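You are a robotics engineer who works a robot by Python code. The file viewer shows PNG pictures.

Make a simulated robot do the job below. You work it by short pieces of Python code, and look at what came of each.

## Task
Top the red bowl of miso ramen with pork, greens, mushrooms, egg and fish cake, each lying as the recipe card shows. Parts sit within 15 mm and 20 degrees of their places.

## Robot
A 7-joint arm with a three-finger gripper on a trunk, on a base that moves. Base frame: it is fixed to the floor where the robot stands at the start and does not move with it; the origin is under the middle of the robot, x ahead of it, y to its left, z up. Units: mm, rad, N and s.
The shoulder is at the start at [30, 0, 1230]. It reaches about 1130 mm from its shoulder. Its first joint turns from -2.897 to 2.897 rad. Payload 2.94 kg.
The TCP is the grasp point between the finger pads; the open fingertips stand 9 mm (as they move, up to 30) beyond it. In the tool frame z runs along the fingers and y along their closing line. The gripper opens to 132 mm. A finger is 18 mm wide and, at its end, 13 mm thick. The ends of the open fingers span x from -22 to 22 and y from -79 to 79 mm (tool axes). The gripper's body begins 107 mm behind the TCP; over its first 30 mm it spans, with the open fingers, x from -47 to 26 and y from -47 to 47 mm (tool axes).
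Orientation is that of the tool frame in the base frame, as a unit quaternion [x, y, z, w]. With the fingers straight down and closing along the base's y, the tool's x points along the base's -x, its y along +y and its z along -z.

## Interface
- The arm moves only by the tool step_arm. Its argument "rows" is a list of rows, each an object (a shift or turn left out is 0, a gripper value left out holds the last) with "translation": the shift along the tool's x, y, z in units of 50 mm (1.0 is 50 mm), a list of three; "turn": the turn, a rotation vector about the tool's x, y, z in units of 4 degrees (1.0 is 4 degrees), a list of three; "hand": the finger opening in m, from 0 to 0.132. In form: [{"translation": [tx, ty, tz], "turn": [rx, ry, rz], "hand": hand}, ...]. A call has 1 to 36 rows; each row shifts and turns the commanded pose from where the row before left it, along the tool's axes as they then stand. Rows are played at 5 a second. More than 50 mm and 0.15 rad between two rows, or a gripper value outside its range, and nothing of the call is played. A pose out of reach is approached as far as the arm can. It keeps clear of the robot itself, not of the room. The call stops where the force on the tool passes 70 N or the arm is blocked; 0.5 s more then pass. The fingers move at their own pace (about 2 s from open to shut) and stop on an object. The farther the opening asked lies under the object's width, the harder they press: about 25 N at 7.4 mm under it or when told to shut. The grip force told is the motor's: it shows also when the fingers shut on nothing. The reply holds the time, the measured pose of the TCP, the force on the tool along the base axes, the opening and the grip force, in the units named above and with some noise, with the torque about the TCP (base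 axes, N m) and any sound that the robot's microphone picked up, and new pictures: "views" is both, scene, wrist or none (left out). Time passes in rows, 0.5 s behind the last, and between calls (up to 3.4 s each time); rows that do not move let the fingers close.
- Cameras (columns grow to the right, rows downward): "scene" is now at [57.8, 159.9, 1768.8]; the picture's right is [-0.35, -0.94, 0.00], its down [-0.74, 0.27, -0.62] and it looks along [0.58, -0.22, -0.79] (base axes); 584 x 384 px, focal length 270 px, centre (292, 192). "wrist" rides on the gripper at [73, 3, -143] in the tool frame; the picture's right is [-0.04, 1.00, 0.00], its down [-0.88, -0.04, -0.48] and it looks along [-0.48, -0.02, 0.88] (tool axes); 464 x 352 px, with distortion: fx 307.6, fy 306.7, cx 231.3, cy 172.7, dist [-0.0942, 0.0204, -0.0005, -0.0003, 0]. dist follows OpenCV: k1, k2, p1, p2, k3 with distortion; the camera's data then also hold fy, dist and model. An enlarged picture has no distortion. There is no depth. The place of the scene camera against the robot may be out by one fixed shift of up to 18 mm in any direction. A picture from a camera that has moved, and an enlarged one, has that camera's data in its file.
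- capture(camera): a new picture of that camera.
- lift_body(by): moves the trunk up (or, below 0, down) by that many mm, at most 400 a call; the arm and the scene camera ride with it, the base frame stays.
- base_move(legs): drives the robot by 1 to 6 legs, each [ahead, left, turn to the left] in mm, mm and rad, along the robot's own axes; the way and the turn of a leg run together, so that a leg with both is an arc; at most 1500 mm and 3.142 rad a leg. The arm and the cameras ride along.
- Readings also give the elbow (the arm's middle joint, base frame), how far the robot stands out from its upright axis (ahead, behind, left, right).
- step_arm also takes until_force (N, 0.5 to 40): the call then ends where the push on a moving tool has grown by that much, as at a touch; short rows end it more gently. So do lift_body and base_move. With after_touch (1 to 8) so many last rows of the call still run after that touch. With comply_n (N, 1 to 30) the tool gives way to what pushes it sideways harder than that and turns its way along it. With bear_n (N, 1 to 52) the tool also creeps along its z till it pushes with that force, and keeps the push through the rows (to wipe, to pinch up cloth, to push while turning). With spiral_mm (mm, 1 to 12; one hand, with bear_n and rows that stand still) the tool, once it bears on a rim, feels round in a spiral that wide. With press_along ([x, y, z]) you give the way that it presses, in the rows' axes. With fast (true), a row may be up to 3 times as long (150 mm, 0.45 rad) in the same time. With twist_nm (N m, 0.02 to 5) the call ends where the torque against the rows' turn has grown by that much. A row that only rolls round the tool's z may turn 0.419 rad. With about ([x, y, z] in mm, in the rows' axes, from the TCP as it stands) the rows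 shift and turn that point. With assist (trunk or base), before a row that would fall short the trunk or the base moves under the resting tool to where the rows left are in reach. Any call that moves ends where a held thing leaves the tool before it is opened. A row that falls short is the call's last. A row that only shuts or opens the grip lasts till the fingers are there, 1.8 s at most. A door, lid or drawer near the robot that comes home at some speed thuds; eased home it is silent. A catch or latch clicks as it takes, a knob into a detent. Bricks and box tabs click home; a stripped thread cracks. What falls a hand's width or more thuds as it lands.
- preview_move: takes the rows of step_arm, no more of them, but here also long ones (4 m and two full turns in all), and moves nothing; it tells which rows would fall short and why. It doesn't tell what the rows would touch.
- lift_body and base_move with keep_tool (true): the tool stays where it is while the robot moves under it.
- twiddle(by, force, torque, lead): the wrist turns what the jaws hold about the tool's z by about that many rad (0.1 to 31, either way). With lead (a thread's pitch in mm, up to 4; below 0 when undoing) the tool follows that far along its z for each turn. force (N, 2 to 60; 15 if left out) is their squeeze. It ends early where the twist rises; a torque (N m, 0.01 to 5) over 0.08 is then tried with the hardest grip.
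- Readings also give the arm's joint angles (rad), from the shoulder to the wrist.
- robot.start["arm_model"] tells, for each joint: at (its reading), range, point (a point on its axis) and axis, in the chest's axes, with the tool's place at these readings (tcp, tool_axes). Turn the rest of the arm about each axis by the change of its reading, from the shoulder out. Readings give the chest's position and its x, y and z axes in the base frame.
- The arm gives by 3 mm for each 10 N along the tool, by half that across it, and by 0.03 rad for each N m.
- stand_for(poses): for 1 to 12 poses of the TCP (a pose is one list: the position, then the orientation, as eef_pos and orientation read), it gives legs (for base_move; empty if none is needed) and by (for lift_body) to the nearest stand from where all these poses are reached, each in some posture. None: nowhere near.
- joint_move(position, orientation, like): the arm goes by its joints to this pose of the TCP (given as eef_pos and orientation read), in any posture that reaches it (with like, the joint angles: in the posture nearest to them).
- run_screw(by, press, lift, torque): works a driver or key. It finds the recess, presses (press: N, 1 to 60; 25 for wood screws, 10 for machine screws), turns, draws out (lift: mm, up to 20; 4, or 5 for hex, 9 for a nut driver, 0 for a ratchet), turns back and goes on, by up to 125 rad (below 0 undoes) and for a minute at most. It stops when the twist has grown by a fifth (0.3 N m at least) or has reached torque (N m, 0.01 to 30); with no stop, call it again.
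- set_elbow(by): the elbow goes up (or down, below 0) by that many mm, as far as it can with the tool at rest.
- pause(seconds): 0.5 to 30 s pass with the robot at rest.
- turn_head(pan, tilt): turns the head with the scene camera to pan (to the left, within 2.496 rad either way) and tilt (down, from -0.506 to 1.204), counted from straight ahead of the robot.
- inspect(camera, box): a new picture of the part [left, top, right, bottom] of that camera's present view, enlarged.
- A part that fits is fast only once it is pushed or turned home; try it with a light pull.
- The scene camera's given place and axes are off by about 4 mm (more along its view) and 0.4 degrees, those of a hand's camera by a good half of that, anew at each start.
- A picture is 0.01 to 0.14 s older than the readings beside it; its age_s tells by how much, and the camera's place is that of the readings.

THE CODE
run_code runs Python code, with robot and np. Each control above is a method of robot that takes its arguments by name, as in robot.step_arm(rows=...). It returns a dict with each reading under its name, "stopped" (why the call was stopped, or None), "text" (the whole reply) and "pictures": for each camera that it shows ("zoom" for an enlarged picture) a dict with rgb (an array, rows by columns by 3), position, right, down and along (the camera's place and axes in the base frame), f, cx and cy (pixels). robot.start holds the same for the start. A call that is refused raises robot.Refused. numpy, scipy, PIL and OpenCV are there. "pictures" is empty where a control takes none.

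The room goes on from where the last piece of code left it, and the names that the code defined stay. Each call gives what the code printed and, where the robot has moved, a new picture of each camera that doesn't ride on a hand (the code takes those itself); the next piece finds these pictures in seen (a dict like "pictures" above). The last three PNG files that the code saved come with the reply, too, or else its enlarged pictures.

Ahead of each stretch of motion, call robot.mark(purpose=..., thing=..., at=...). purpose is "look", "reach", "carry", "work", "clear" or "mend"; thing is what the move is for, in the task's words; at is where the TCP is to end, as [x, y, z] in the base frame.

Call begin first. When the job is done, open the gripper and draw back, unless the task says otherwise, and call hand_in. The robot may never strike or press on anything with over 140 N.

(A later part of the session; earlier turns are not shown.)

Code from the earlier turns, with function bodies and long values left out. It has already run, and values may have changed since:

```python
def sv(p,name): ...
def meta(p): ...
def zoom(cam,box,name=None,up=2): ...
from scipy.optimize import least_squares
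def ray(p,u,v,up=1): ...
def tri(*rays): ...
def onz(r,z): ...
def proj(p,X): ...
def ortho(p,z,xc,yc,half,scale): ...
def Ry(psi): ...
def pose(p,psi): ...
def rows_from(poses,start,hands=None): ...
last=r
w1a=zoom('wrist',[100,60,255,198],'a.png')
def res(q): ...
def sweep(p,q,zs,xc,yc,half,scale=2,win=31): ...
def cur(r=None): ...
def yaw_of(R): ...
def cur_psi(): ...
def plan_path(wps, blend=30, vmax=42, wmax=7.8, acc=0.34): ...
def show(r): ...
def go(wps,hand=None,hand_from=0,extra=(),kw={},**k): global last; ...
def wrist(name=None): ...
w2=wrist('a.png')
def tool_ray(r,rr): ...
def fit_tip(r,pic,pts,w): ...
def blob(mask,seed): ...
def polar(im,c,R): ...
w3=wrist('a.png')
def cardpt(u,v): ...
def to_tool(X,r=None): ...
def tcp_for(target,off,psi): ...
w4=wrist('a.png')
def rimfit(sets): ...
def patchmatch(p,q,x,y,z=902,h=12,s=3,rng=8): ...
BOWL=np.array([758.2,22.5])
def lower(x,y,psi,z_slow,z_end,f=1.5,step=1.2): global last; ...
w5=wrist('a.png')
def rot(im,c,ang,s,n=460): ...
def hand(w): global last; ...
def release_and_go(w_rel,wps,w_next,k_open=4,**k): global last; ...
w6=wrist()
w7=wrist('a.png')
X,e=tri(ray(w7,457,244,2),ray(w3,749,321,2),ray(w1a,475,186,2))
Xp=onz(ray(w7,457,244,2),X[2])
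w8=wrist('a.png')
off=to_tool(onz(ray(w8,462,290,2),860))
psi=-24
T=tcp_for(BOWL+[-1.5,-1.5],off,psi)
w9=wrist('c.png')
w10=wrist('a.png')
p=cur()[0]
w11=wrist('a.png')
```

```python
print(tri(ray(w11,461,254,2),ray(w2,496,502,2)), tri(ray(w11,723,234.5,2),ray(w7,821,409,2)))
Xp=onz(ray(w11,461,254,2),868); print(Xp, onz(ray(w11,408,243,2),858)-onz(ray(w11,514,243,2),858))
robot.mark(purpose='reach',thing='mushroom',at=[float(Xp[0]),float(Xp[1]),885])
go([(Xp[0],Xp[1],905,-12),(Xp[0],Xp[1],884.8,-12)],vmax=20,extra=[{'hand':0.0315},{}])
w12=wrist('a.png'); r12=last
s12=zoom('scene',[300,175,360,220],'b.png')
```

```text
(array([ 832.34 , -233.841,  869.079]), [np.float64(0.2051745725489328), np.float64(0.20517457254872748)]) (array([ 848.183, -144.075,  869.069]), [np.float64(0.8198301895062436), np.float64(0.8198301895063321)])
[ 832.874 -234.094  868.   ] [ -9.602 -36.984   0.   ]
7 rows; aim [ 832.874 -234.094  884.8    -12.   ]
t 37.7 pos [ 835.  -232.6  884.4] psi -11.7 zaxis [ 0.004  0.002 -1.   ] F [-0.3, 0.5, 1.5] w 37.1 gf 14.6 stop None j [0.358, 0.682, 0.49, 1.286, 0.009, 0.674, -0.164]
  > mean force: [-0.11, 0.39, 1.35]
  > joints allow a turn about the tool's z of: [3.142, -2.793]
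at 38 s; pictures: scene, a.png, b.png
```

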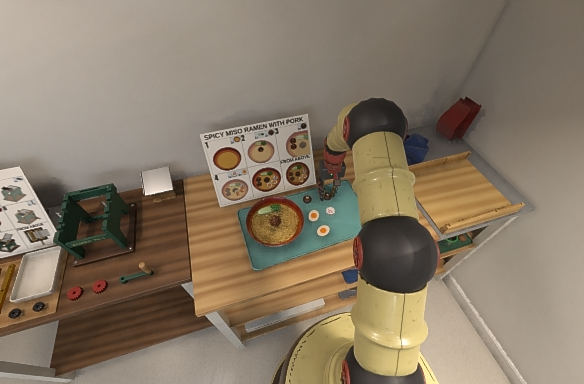

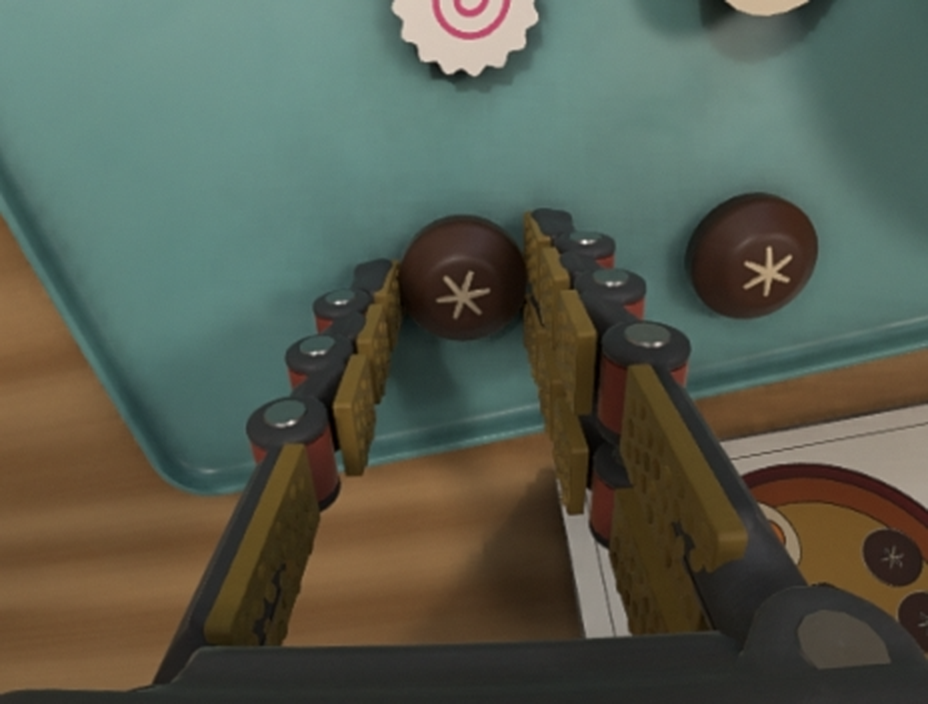

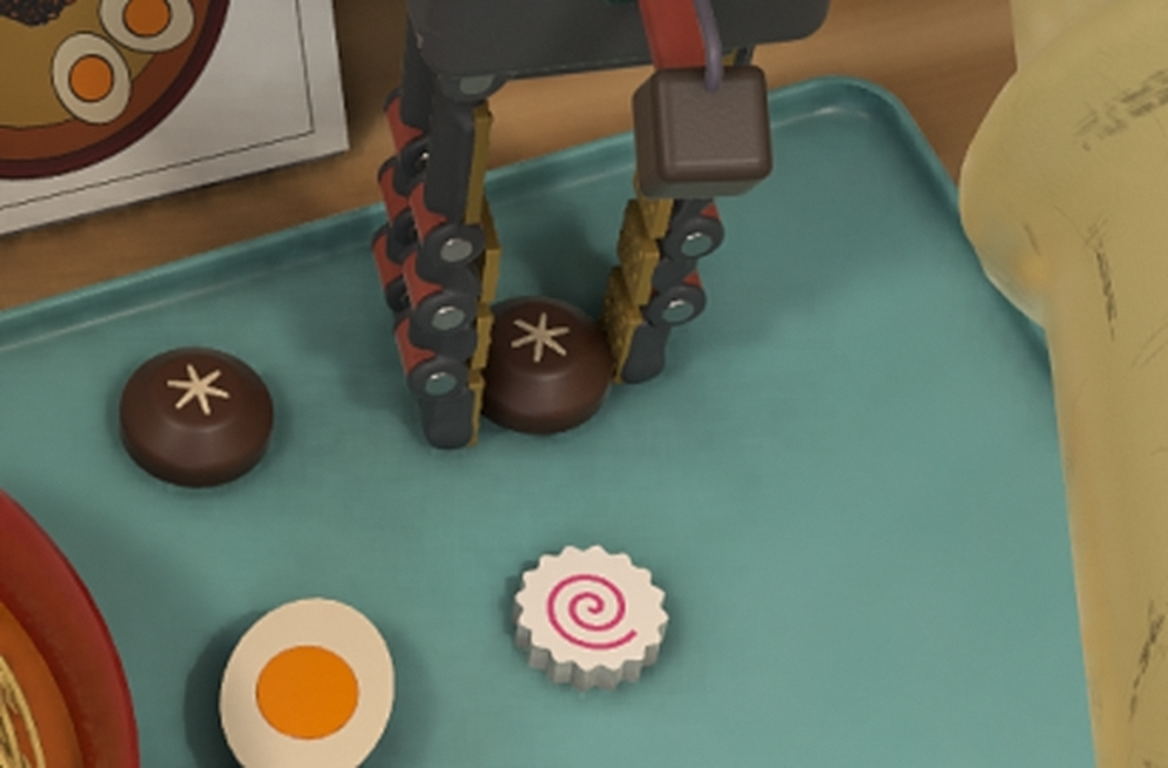

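```python
def find_bowl(p,z=924,name=None):
    s=3; o=ortho(p,z,*BOWL,125,s).astype(float); n=o.shape[0]
    red=(o[...,0]/(o[...,1]+8)>1.75)&(o[...,2]>0.7*o[...,1])&(o[...,0]>40)
    pts=[]
    rr=np.arange(96,118,1/s)
    for a in np.radians(np.arange(0,360,2)):
        i=np.round(n/2-rr*np.cos(a)*s).astype(int); j=np.round(n/2-rr*np.sin(a)*s).astype(int)
        k=np.where(red[i,j])[0]
        if len(k)>6 and k[-1]<len(rr)-6 and o[i[k[-1]+5],j[k[-1]+5]].sum()>10: pts.append(rr[k[-1]]*np.array([np.cos(a),np.sin(a)]))
    P=np.array(pts)
    f=least_squares(lambda q:np.hypot(P[:,0]-q[0],P[:,1]-q[1])-q[2],[0,0,106],loss='cauchy',f_scale=0.5)
    print('bowl',BOWL+f.x[:2],'R',round(f.x[2],1),'inliers',(abs(f.fun)<1).sum(),len(P))
    return BOWL+f.x[:2]
for q in (w4,w5,w6,w9,w10): find_bowl(q)
off=to_tool(onz(ray(w12,463,295,2),869)); print(off)
psi=-12; M1=cardpt(225,404); M1a=BOWL+(M1-BOWL)*(1-2/61)+[1,0]; T=tcp_for(M1a,[off[0],0],psi); print(M1,T)
p=cur()[0]
robot.mark(purpose='carry',thing='mushroom',at=[float(T[0]),float(T[1]),940])
go([(p[0],p[1],995,-12),(T[0],T[1],1000,psi),(T[0],T[1],965,psi)],vmax=38,blend=32)
w13=wrist('a.png'); B=find_bowl(w13)
s13=zoom('scene',[240,190,312,252],'b.png')
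```

```text
bowl [758.805  22.146] R 105.7 inliers 70 79
bowl [758.91   21.751] R 105.6 inliers 44 56
bowl [756.741  22.511] R 105.7 inliers 97 110
bowl [759.007  22.073] R 106.0 inliers 62 69
bowl [758.286  21.502] R 105.5 inliers 54 62
[ 1.53   1.129 15.397]
[771.429  81.903] [773.491  79.638]
15 rows; aim [773.491  79.638 965.    -12.   ]
t 41.9 pos [776.2  79.2 964.8] psi -12.3 zaxis [-0.004  0.    -1.   ] F [-0.2, 0.1, -1.0] w 37.1 gf 15.1 stop None j [-0.145, 0.36, 0.559, 1.58, 0.0, 0.642, 0.353]
  > joints allow a turn about the tool's z of: [2.618, -3.316]
bowl [755.148  21.223] R 106.2 inliers 29 39
at 42 s; pictures: scene, a.png, b.png
```

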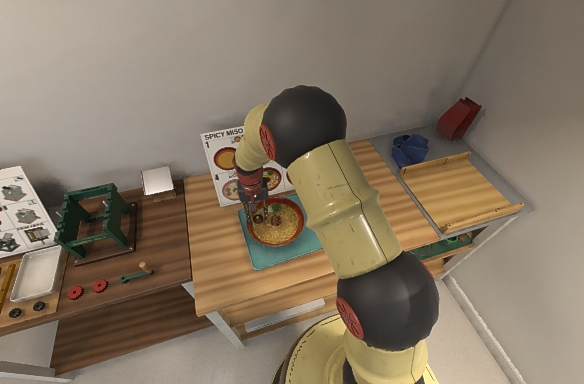

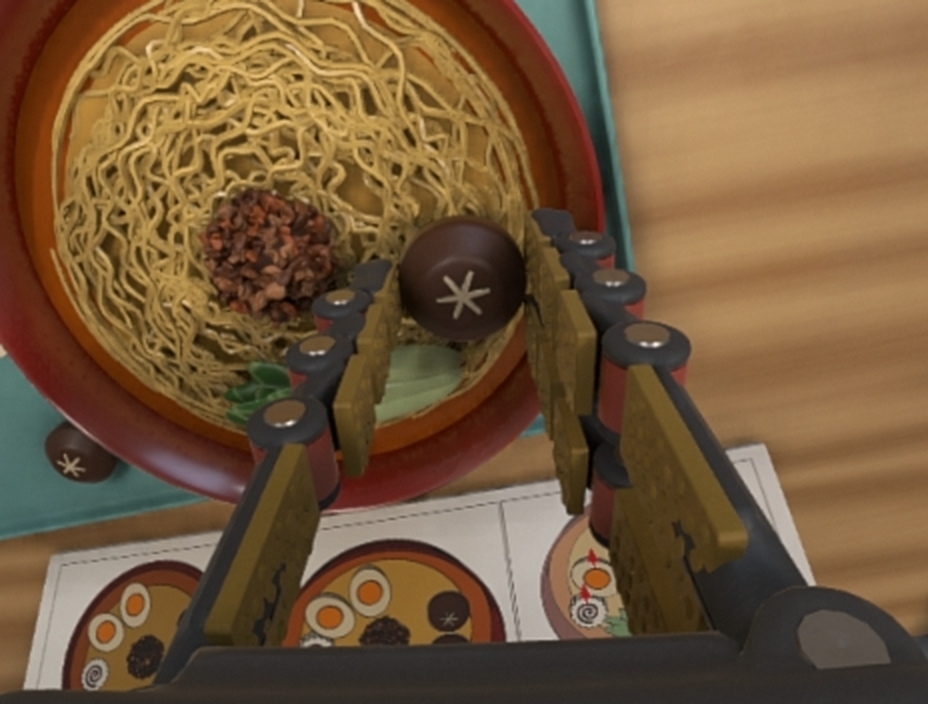

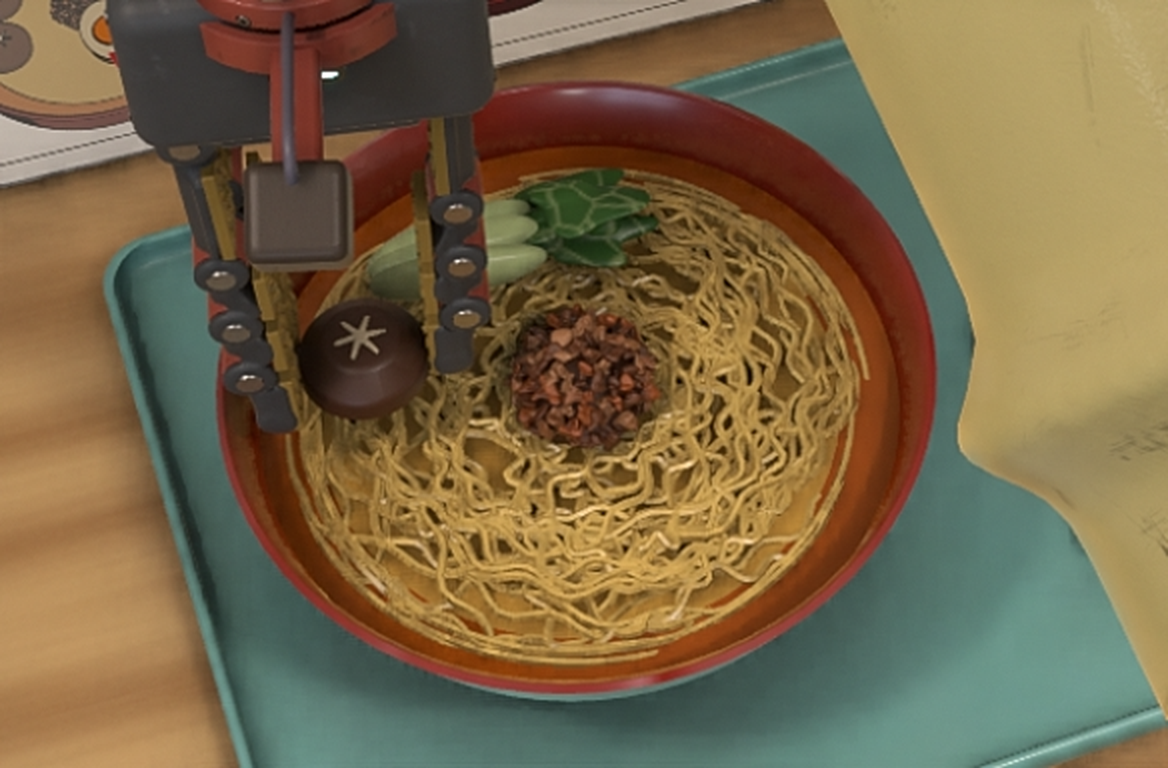

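```python
print('pork',onz(ray(w13,269,254,2),915))
BOWL=np.array([758.0,21.8])
lower(772.5,78.8,-12,945,934)
w14=wrist('a.png')
s14=zoom('scene',[240,190,312,252],'b.png')
```

```text
pork [756.452  18.526 915.   ]
t 44.7 pos [770.8  80.4 941.4] psi -12.3 zaxis [-0.004  0.    -1.   ] F [-0.5, 0.1, 0.0] w 37.1 gf 14.8 stop stopped in row 11: the force on the tool changed by as much as was asked; the commanded pose now lies on the row's line, as far along as the tool got j [-0.145, 0.384, 0.579, 1.58, 0.0, 0.597, 0.354]
  > joints allow a turn about the tool's z of: [2.618, -3.316]
  > stopped in row 11: the force on the tool changed by as much as was asked; the commanded pose now lies on the row's line, as far along as the tool got
at 45 s; pictures: scene, a.png, b.png
```

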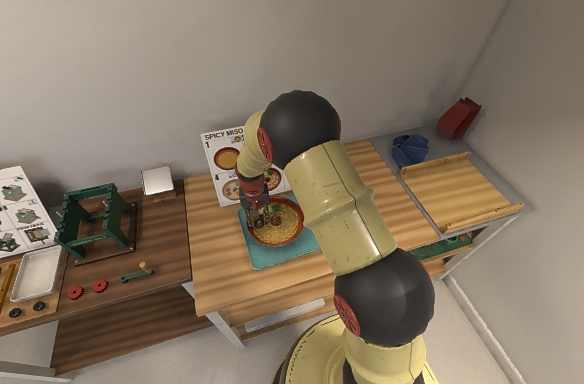

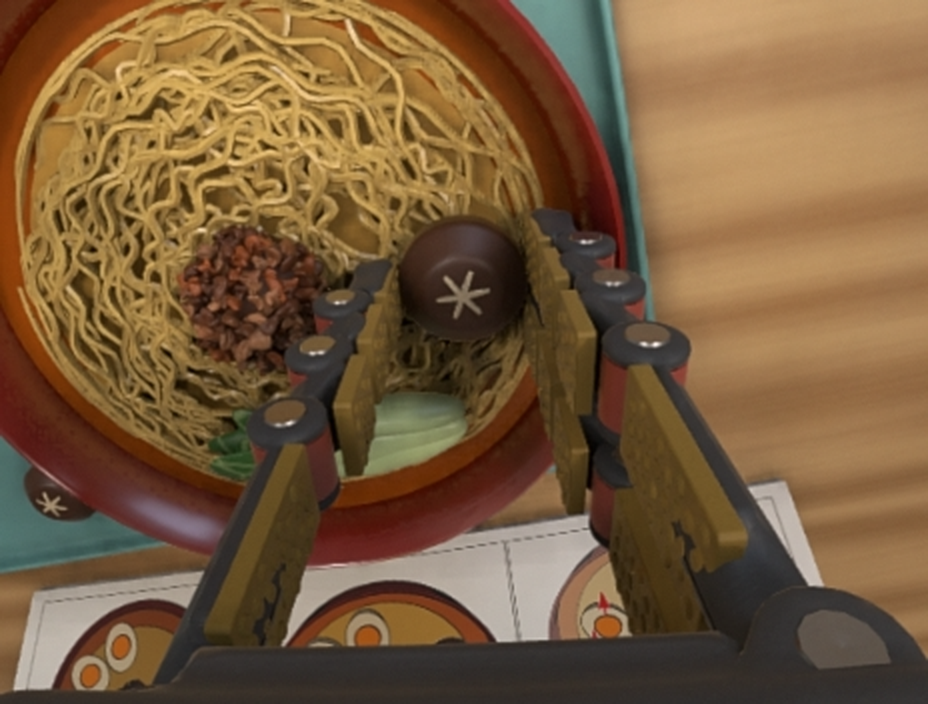

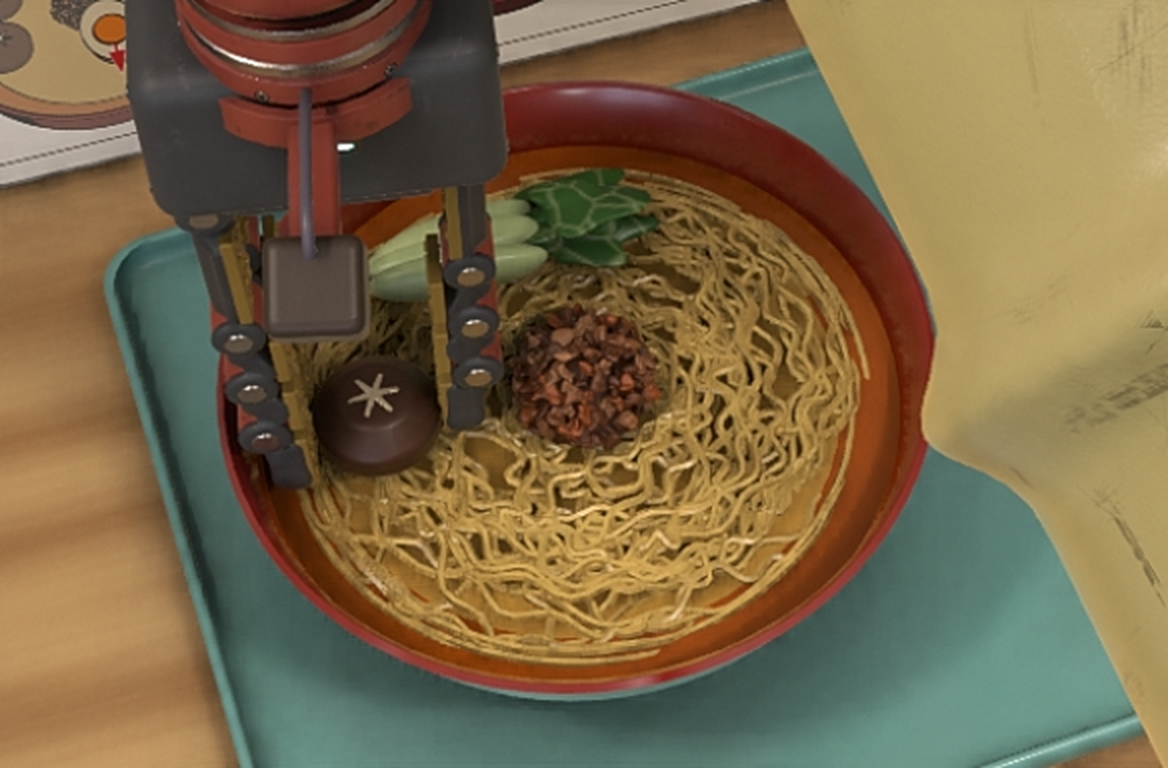

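```python
p=cur()[0]
robot.mark(purpose='clear',thing='mushroom',at=[float(v) for v in p])
hand(42)
robot.mark(purpose='reach',thing='mushroom',at=[848,-144.5,925])
p=cur()[0]
go([(p[0],p[1],1000,-12),(848,-144.5,990,-3),(848,-144.5,925,-3)],blend=26,hand=51,hand_from=4)
w15=wrist('a.png'); r15=last
s15=zoom('scene',[240,190,312,252],'b.png')
```

```text
t 45.9 pos [770.9  80.2 941.5] psi -11.7 zaxis [ 0.005 -0.007 -1.   ] F [1.1, -1.8, 0.6] w 41.3 gf 0.1 stop None j [-0.148, 0.38, 0.583, 1.583, -0.009, 0.588, 0.356]
  > mean force: [-0.34, -0.58, 0.88]
  > joints allow a turn about the tool's z of: [2.618, -3.316]
11 rows; aim [ 848.  -144.5  925.    -3. ]
t 49.0 pos [ 846.3 -144.3  923.3] psi -3.3 zaxis [-0.004  0.004 -1.   ] F [0.0, -0.6, -0.2] w 50.5 gf 0.1 stop None j [0.223, 0.595, 0.501, 1.333, 0.007, 0.712, -0.175]
  > joints allow a turn about the tool's z of: [3.142, -2.793]
at 49 s; pictures: scene, a.png, b.png
```

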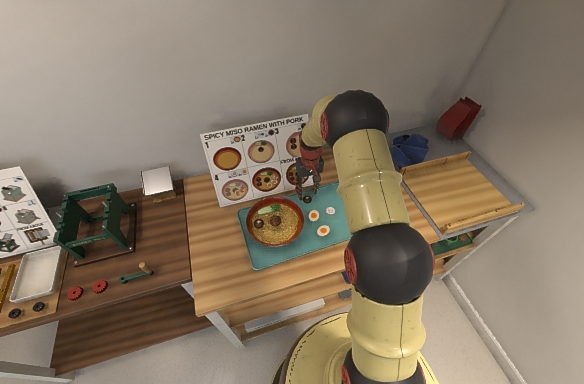

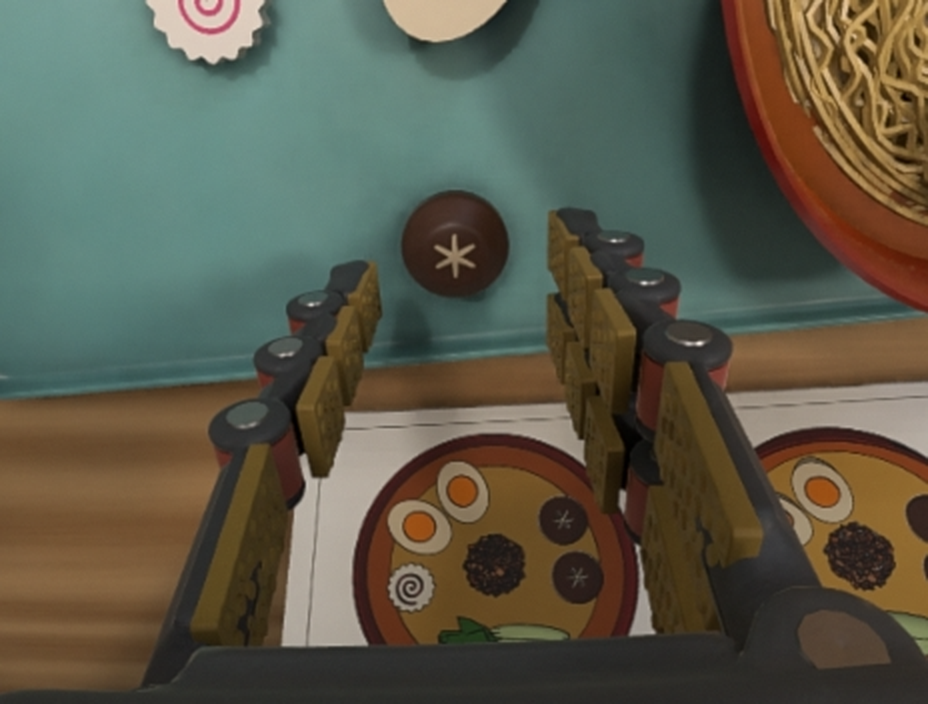

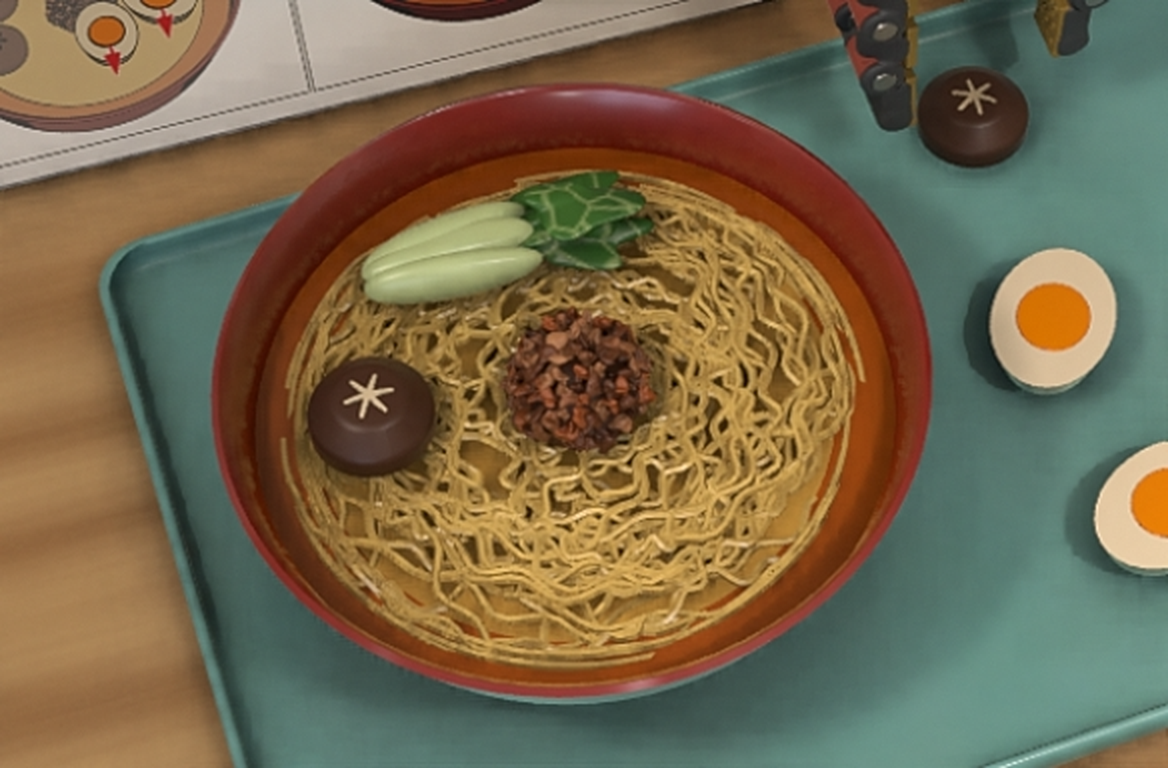

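```python
Xp=onz(ray(w15,455,256,2),869); print(Xp)
robot.mark(purpose='reach',thing='mushroom',at=[float(Xp[0]),float(Xp[1]),885])
go([(Xp[0]-0.5,Xp[1],905,-3),(Xp[0]-0.5,Xp[1],884.5,-3)],vmax=20,extra=[{'hand':0.0315},{}])
w16=wrist('c.png'); r16=last
def star(p,box=(205,125,260,170)):
    g=p['rgb'][box[1]:box[3],box[0]:box[2]].astype(float)[...,1]; m=g>(g.max()*0.75)
    yy,xx=np.mgrid[box[1]:box[3],box[0]:box[2]]; m&=np.hypot(xx-231,yy-147)<19
    return xx[m].mean(),yy[m].mean()
assert 35<last['gripper_width']<39.5 and last['grasp_force']>8
u=star(w16); off=to_tool(onz(ray(w16,*u),869)); print(u,off); assert abs(off[0])<4
psi=29; M2=cardpt(247,566); M2a=BOWL+(M2-BOWL)*(1-3/62); T=tcp_for(M2a,[off[0],0],psi); print(M2,T)
p=cur()[0]
robot.mark(purpose='carry',thing='mushroom',at=[float(T[0]),float(T[1]),941])
go([(p[0],p[1],995,-3),(T[0],T[1],1000,psi),(T[0],T[1],965,psi)],vmax=38,blend=32)
w17=wrist('a.png'); B=find_bowl(w17)
s17=zoom('scene',[240,190,312,252],'b.png')
```

```text
[ 846.817 -144.937  869.   ]
7 rows; aim [ 846.317 -144.937  884.5     -3.   ]
t 51.8 pos [ 847.  -145.4  885.1] psi -3.0 zaxis [-0.002  0.002 -1.   ] F [-1.2, -0.6, 2.5] w 37.2 gf 14.8 stop None j [0.223, 0.648, 0.522, 1.312, 0.005, 0.656, -0.182]
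  > mean force: [-0.11, -0.36, 1.52]
  > joints allow a turn about the tool's z of: [3.142, -2.793]
(np.float64(231.71317829457365), np.float64(151.5891472868217)) [-0.303  0.62  16.101]
[728.204  76.123] [729.381  73.348]
13 rows; aim [729.381  73.348 965.     29.   ]
t 55.5 pos [729.2  74.3 962.2] psi 29.0 zaxis [ 0.001  0.002 -1.   ] F [0.1, 0.7, -1.0] w 37.2 gf 14.6 stop None j [-0.143, 0.257, 0.618, 1.693, 0.003, 0.567, -0.37]
  > joints allow a turn about the tool's z of: [3.316, -2.618]
bowl [760.908  21.865] R 105.2 inliers 39 47
at 56 s; pictures: scene, c.png, a.png, b.png
```

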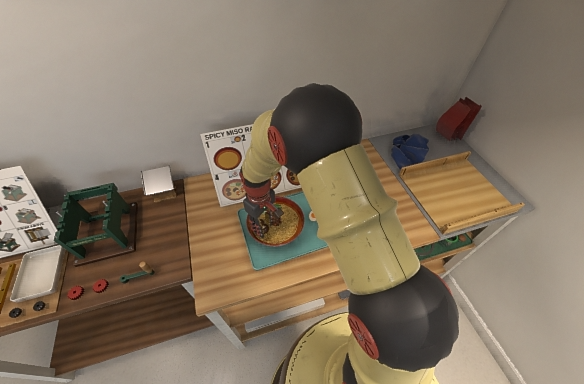

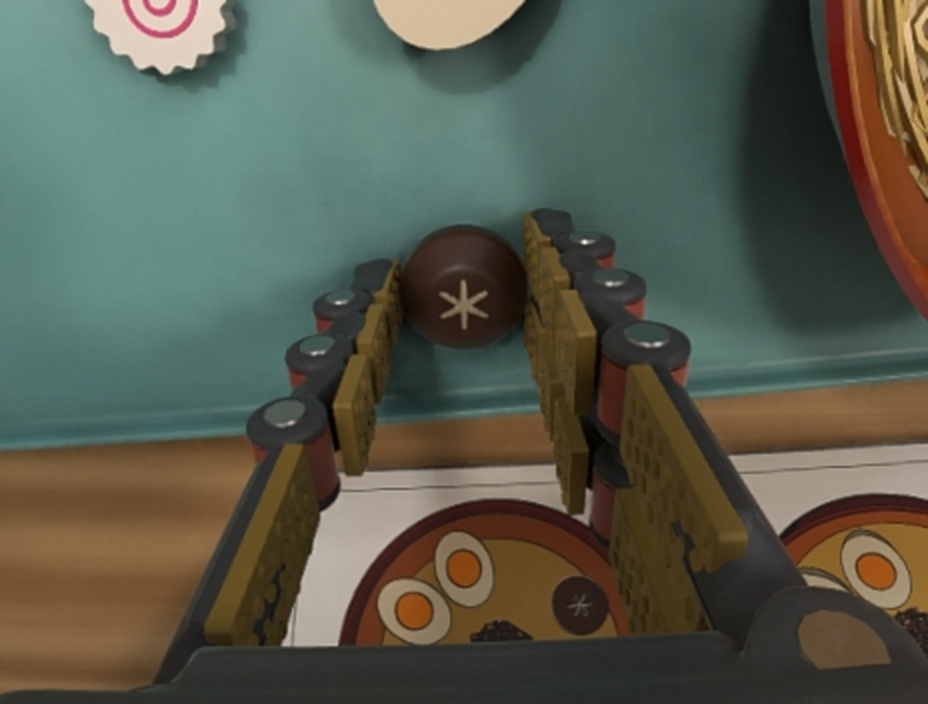

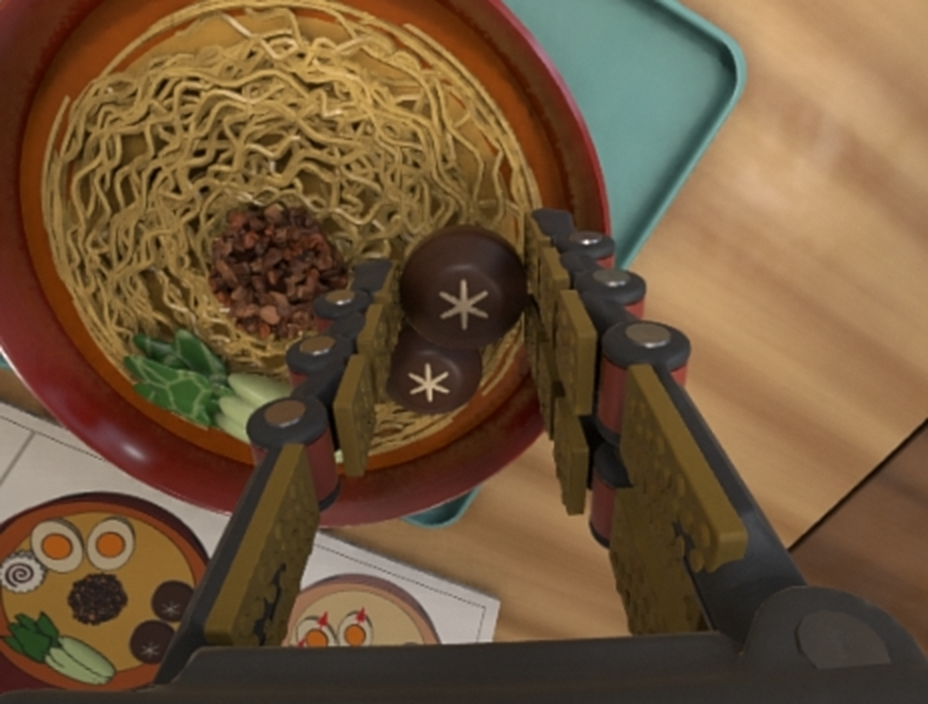

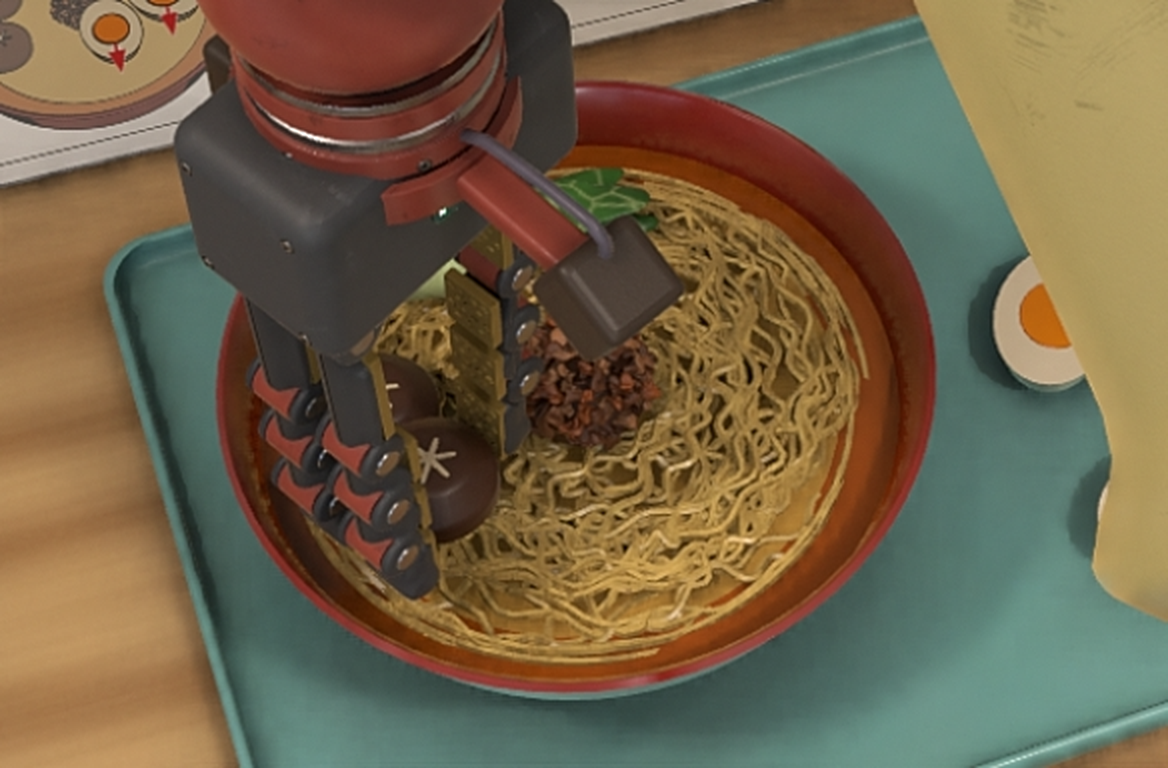

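```python
Xm=onz(ray(w17,429,383,2),924); Xk=onz(ray(w17,279,271,2),915); T=np.array([729.5,72.8])
print(Xm,Xk,np.linalg.norm(Xm[:2]-T),np.linalg.norm(Xk[:2]-T))
assert np.linalg.norm(Xm[:2]-T)>40
lower(T[0],T[1],29,945,934)
w18=wrist('a.png')
```

```text
[771.32   82.187 924.   ] [759.05   20.299 915.   ] 42.86085609069093 60.24591832562545
t 58.1 pos [730.5  72.2 940.9] psi 29.0 zaxis [ 0.001  0.002 -1.   ] F [0.3, 1.3, 0.6] w 37.2 gf 15.1 stop stopped in row 10: the force on the tool changed by as much as was asked; the commanded pose now lies on the row's line, as far along as the tool got j [-0.14, 0.29, 0.635, 1.677, 0.002, 0.532, -0.372]
  > joints allow a turn about the tool's z of: [3.316, -2.618]
  > stopped in row 10: the force on the tool changed by as much as was asked; the commanded pose now lies on the row's line, as far along as the tool got
at 58 s; pictures: scene, a.png
```

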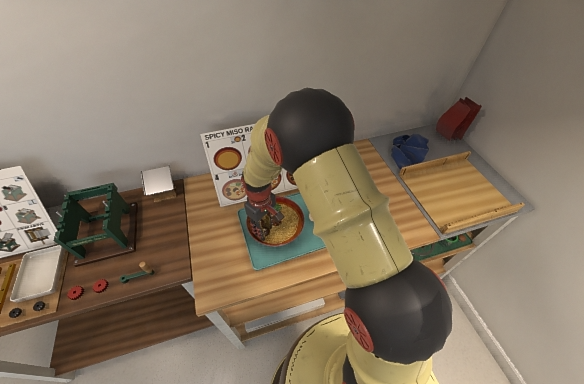

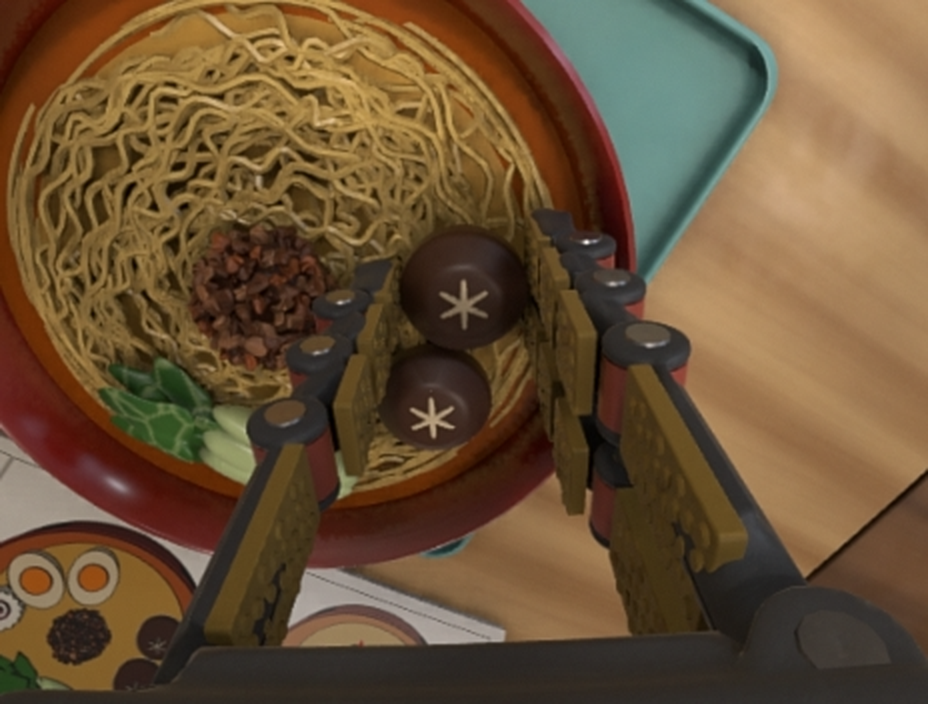

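```python
p=cur()[0]
robot.mark(purpose='clear',thing='mushroom',at=[float(v) for v in p])
hand(42)
robot.mark(purpose='reach',thing='fish cake',at=[761,-211.5,925])
p=cur()[0]
go([(p[0],p[1],1000,29),(761,-211.5,965,-75),(761,-211.5,925,-75)],blend=26,hand=49,hand_from=4)
w19=wrist('a.png'); r19=last
s19=zoom('scene',[240,190,312,252],'b.png')
w19e=zoom('wrist',[60,0,460,200],'c.png')
```

```text
t 58.9 pos [730.4  71.8 941.1] psi 29.0 zaxis [-0.001  0.002 -1.   ] F [0.2, -0.8, 0.3] w 41.5 gf 0.0 stop None j [-0.14, 0.29, 0.635, 1.677, 0.0, 0.534, -0.37]
  > mean force: [-0.31, -0.06, 0.31]
  > joints allow a turn about the tool's z of: [3.316, -2.618]
18 rows; aim [ 761.  -211.5  925.   -75. ]
t 63.6 pos [ 763.9 -210.7  923.8] psi -74.7 zaxis [ 0.006 -0.002 -1.   ] F [-0.4, 0.3, -0.6] w 48.4 gf 0.1 stop None j [0.365, 0.443, 0.588, 1.499, 0.0, 0.6, 0.937]
  > joints allow a turn about the tool's z of: [1.92, -3.84]
at 64 s; pictures: scene, a.png, b.png, c.png
```

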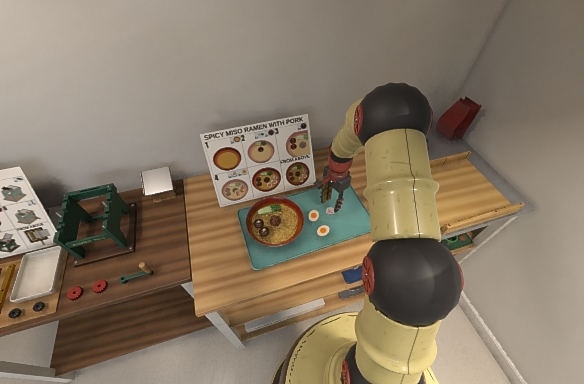

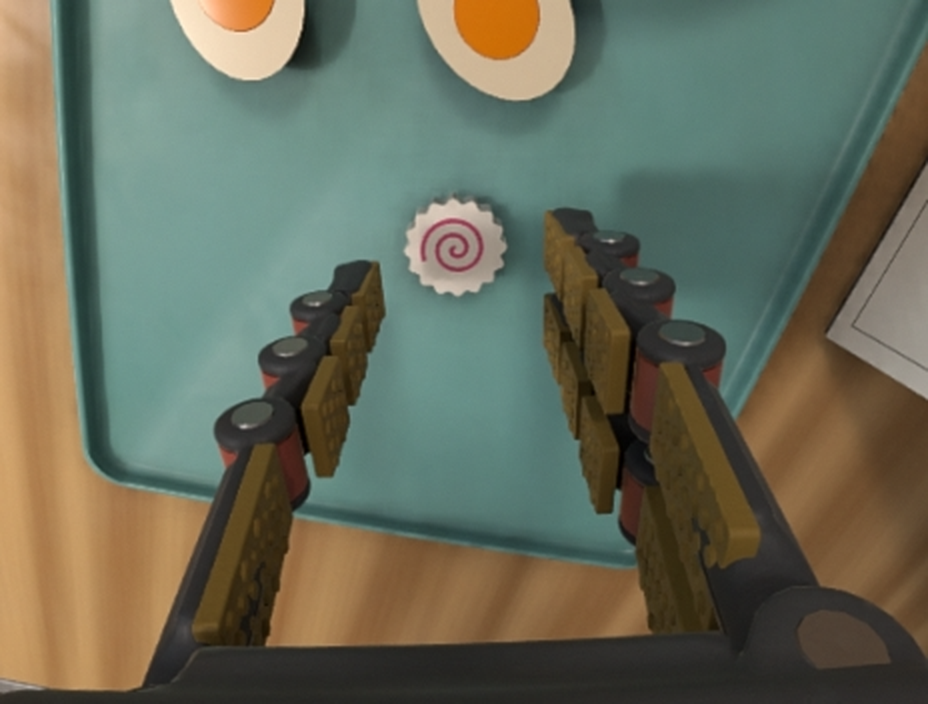

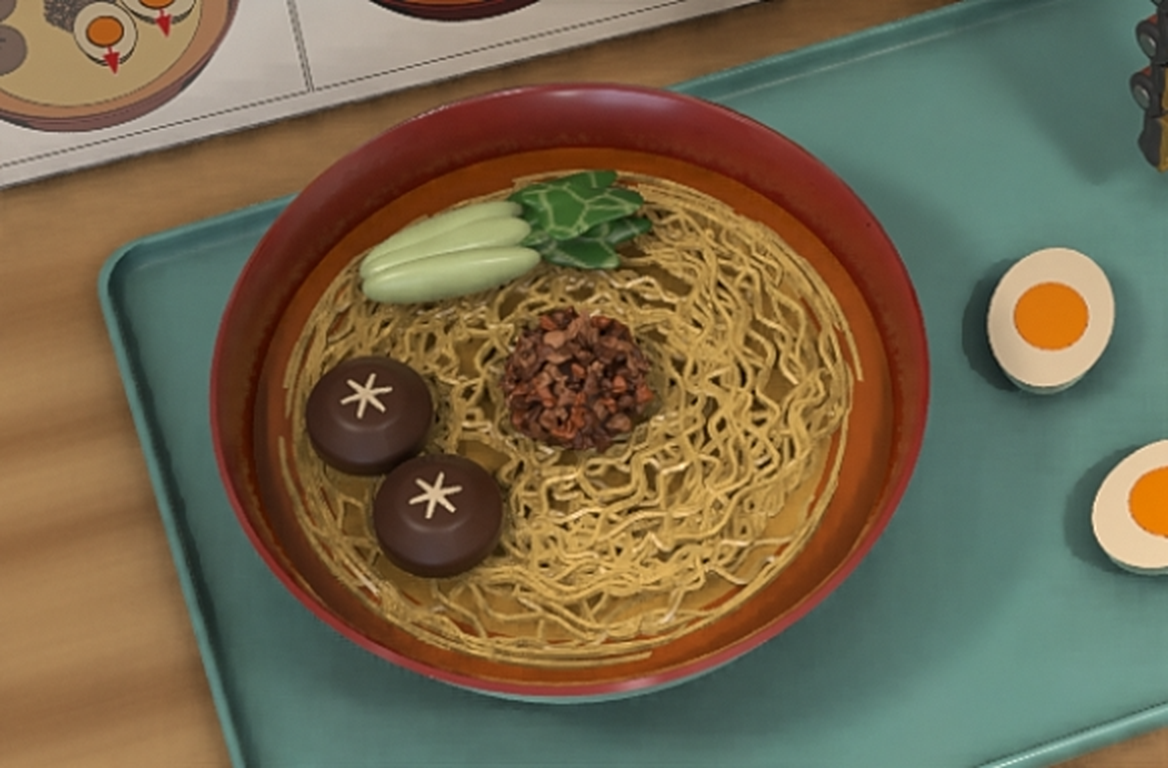

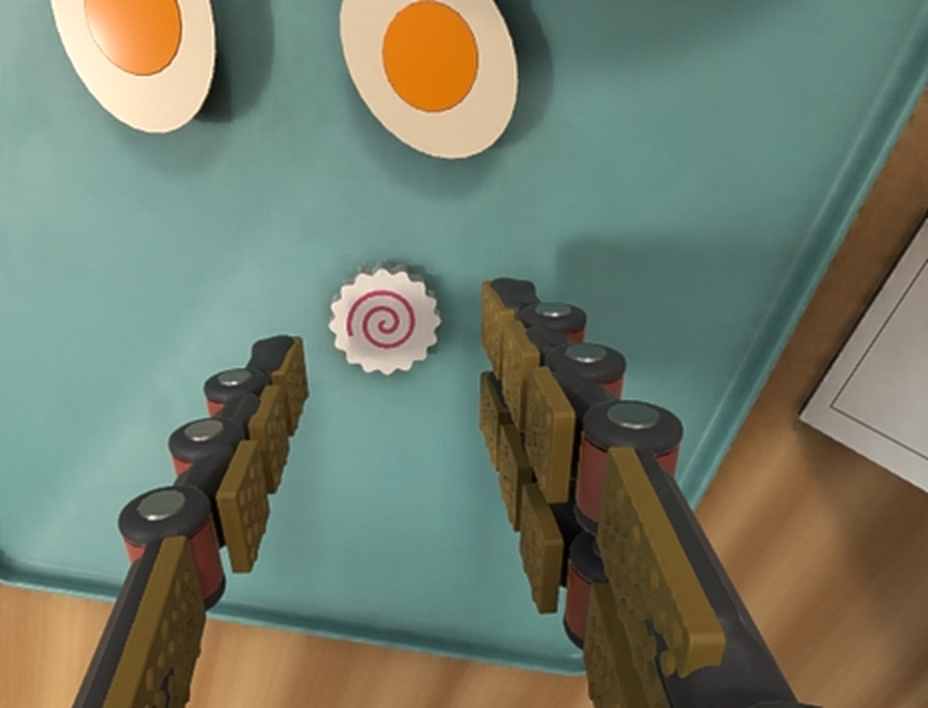

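```python
Xp=onz(ray(w19,455.5,247,2),861.5); print(Xp)
print('fish z',tri(ray(w19,455.5,247,2),ray(w4,395.5,608,2),ray(w9,56,429,2),ray(w11,474,14,2)))
print('egg z',tri(ray(w19e,430.5,56,2),ray(w8,791,278,2),ray(w7,737,233.5,2),ray(w3,839.5,536,2)))
robot.mark(purpose='reach',thing='fish cake',at=[float(Xp[0]),float(Xp[1]),885])
go([(Xp[0],Xp[1],905,-75),(Xp[0],Xp[1],884.8,-75)],vmax=20,extra=[{'hand':0.029},{}])
w20=wrist('a.png'); r20=last
s20=zoom('scene',[300,190,360,240],'b.png')
```

```text
[ 760.376 -210.003  861.5  ]
fish z (array([ 761.554, -210.721,  862.191]), [np.float64(1.505311491062638), np.float64(1.2766065577166161), np.float64(0.9166418295685852), np.float64(0.7523100368051252)])
egg z (array([ 756.283, -133.379,  870.848]), [np.float64(1.0715702880804223), np.float64(0.5171205711040254), np.float64(0.8494765115738152), np.float64(0.6896241099185457)])
7 rows; aim [ 760.376 -210.003  884.8    -75.   ]
t 66.5 pos [ 758.2 -211.1  886.3] psi -75.1 zaxis [-0.009  0.005 -1.   ] F [-0.3, 0.4, -0.2] w 33.9 gf 11.5 stop None j [0.367, 0.504, 0.609, 1.473, 0.002, 0.559, 0.941]
  > mean force: [-0.05, -0.1, -0.1]
  > joints allow a turn about the tool's z of: [1.92, -3.84]
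at 67 s; pictures: scene, a.png, b.png
```

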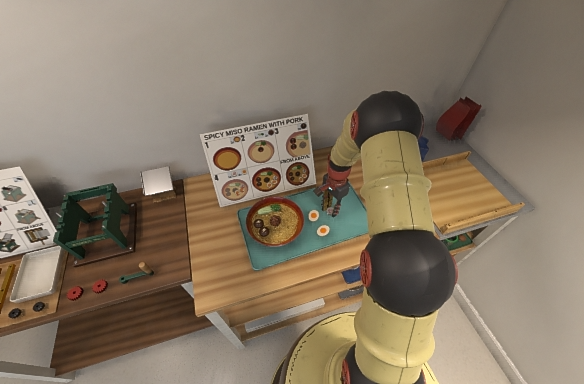

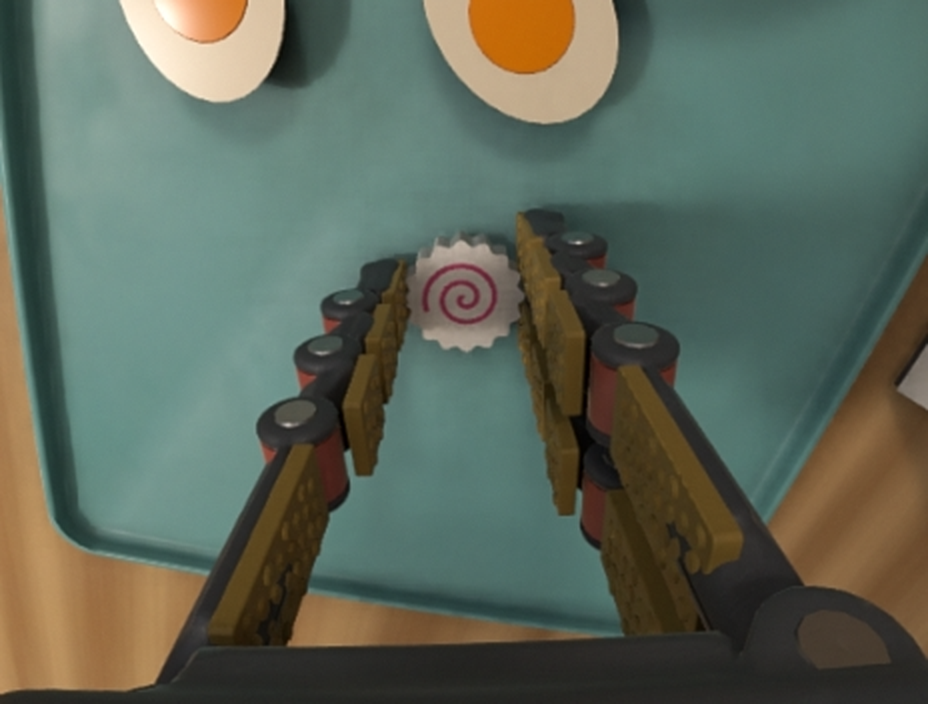

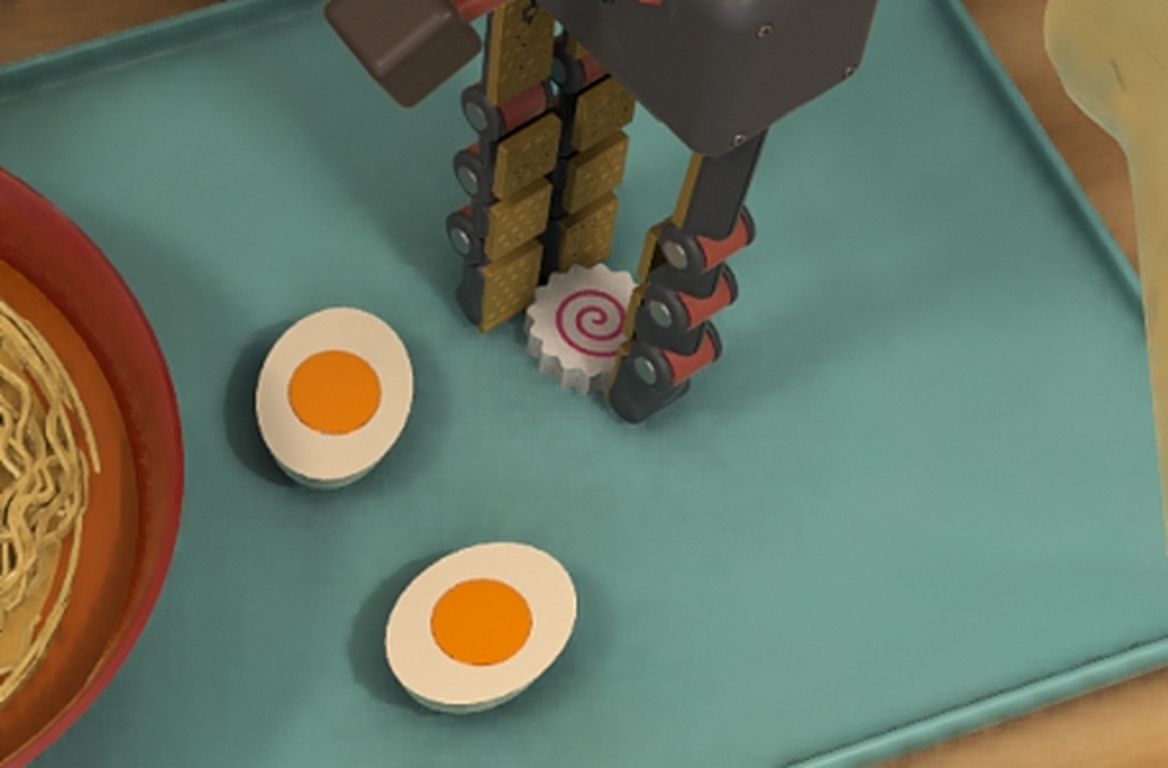

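```python
off=to_tool(onz(ray(w20,464,296,2),862)); print(off)
psi=88; FC=cardpt(684.3,397); T=tcp_for(FC+[2,0],[off[0],0],psi); print(FC,T)
p=cur()[0]
robot.mark(purpose='carry',thing='fish cake',at=[float(T[0]),float(T[1]),941])
go([(p[0],p[1],940,-75),(p[0]+3,p[1]+45,998,-15),(T[0],T[1],992,psi),(T[0],T[1],965,psi)],vmax=38,wmax=8.3,blend=22)
w21=wrist('a.png'); B=find_bowl(w21)
s21=zoom('scene',[240,190,312,252],'b.png')
```

```text
[ 0.502  1.376 24.294]
[770.959 -40.525] [772.977 -40.024]
24 rows; aim [772.977 -40.024 965.     88.   ]
t 72.3 pos [772.  -40.  963.9] psi 88.1 zaxis [ 0.001 -0.004 -1.   ] F [0.6, -0.5, 0.3] w 33.9 gf 12.0 stop None j [0.066, 0.33, 0.59, 1.587, -0.005, 0.627, -1.604]
  > joints allow a turn about the tool's z of: [4.538, -1.396]
bowl [757.526  19.595] R 105.2 inliers 74 83
at 72 s; pictures: scene, a.png, b.png
```

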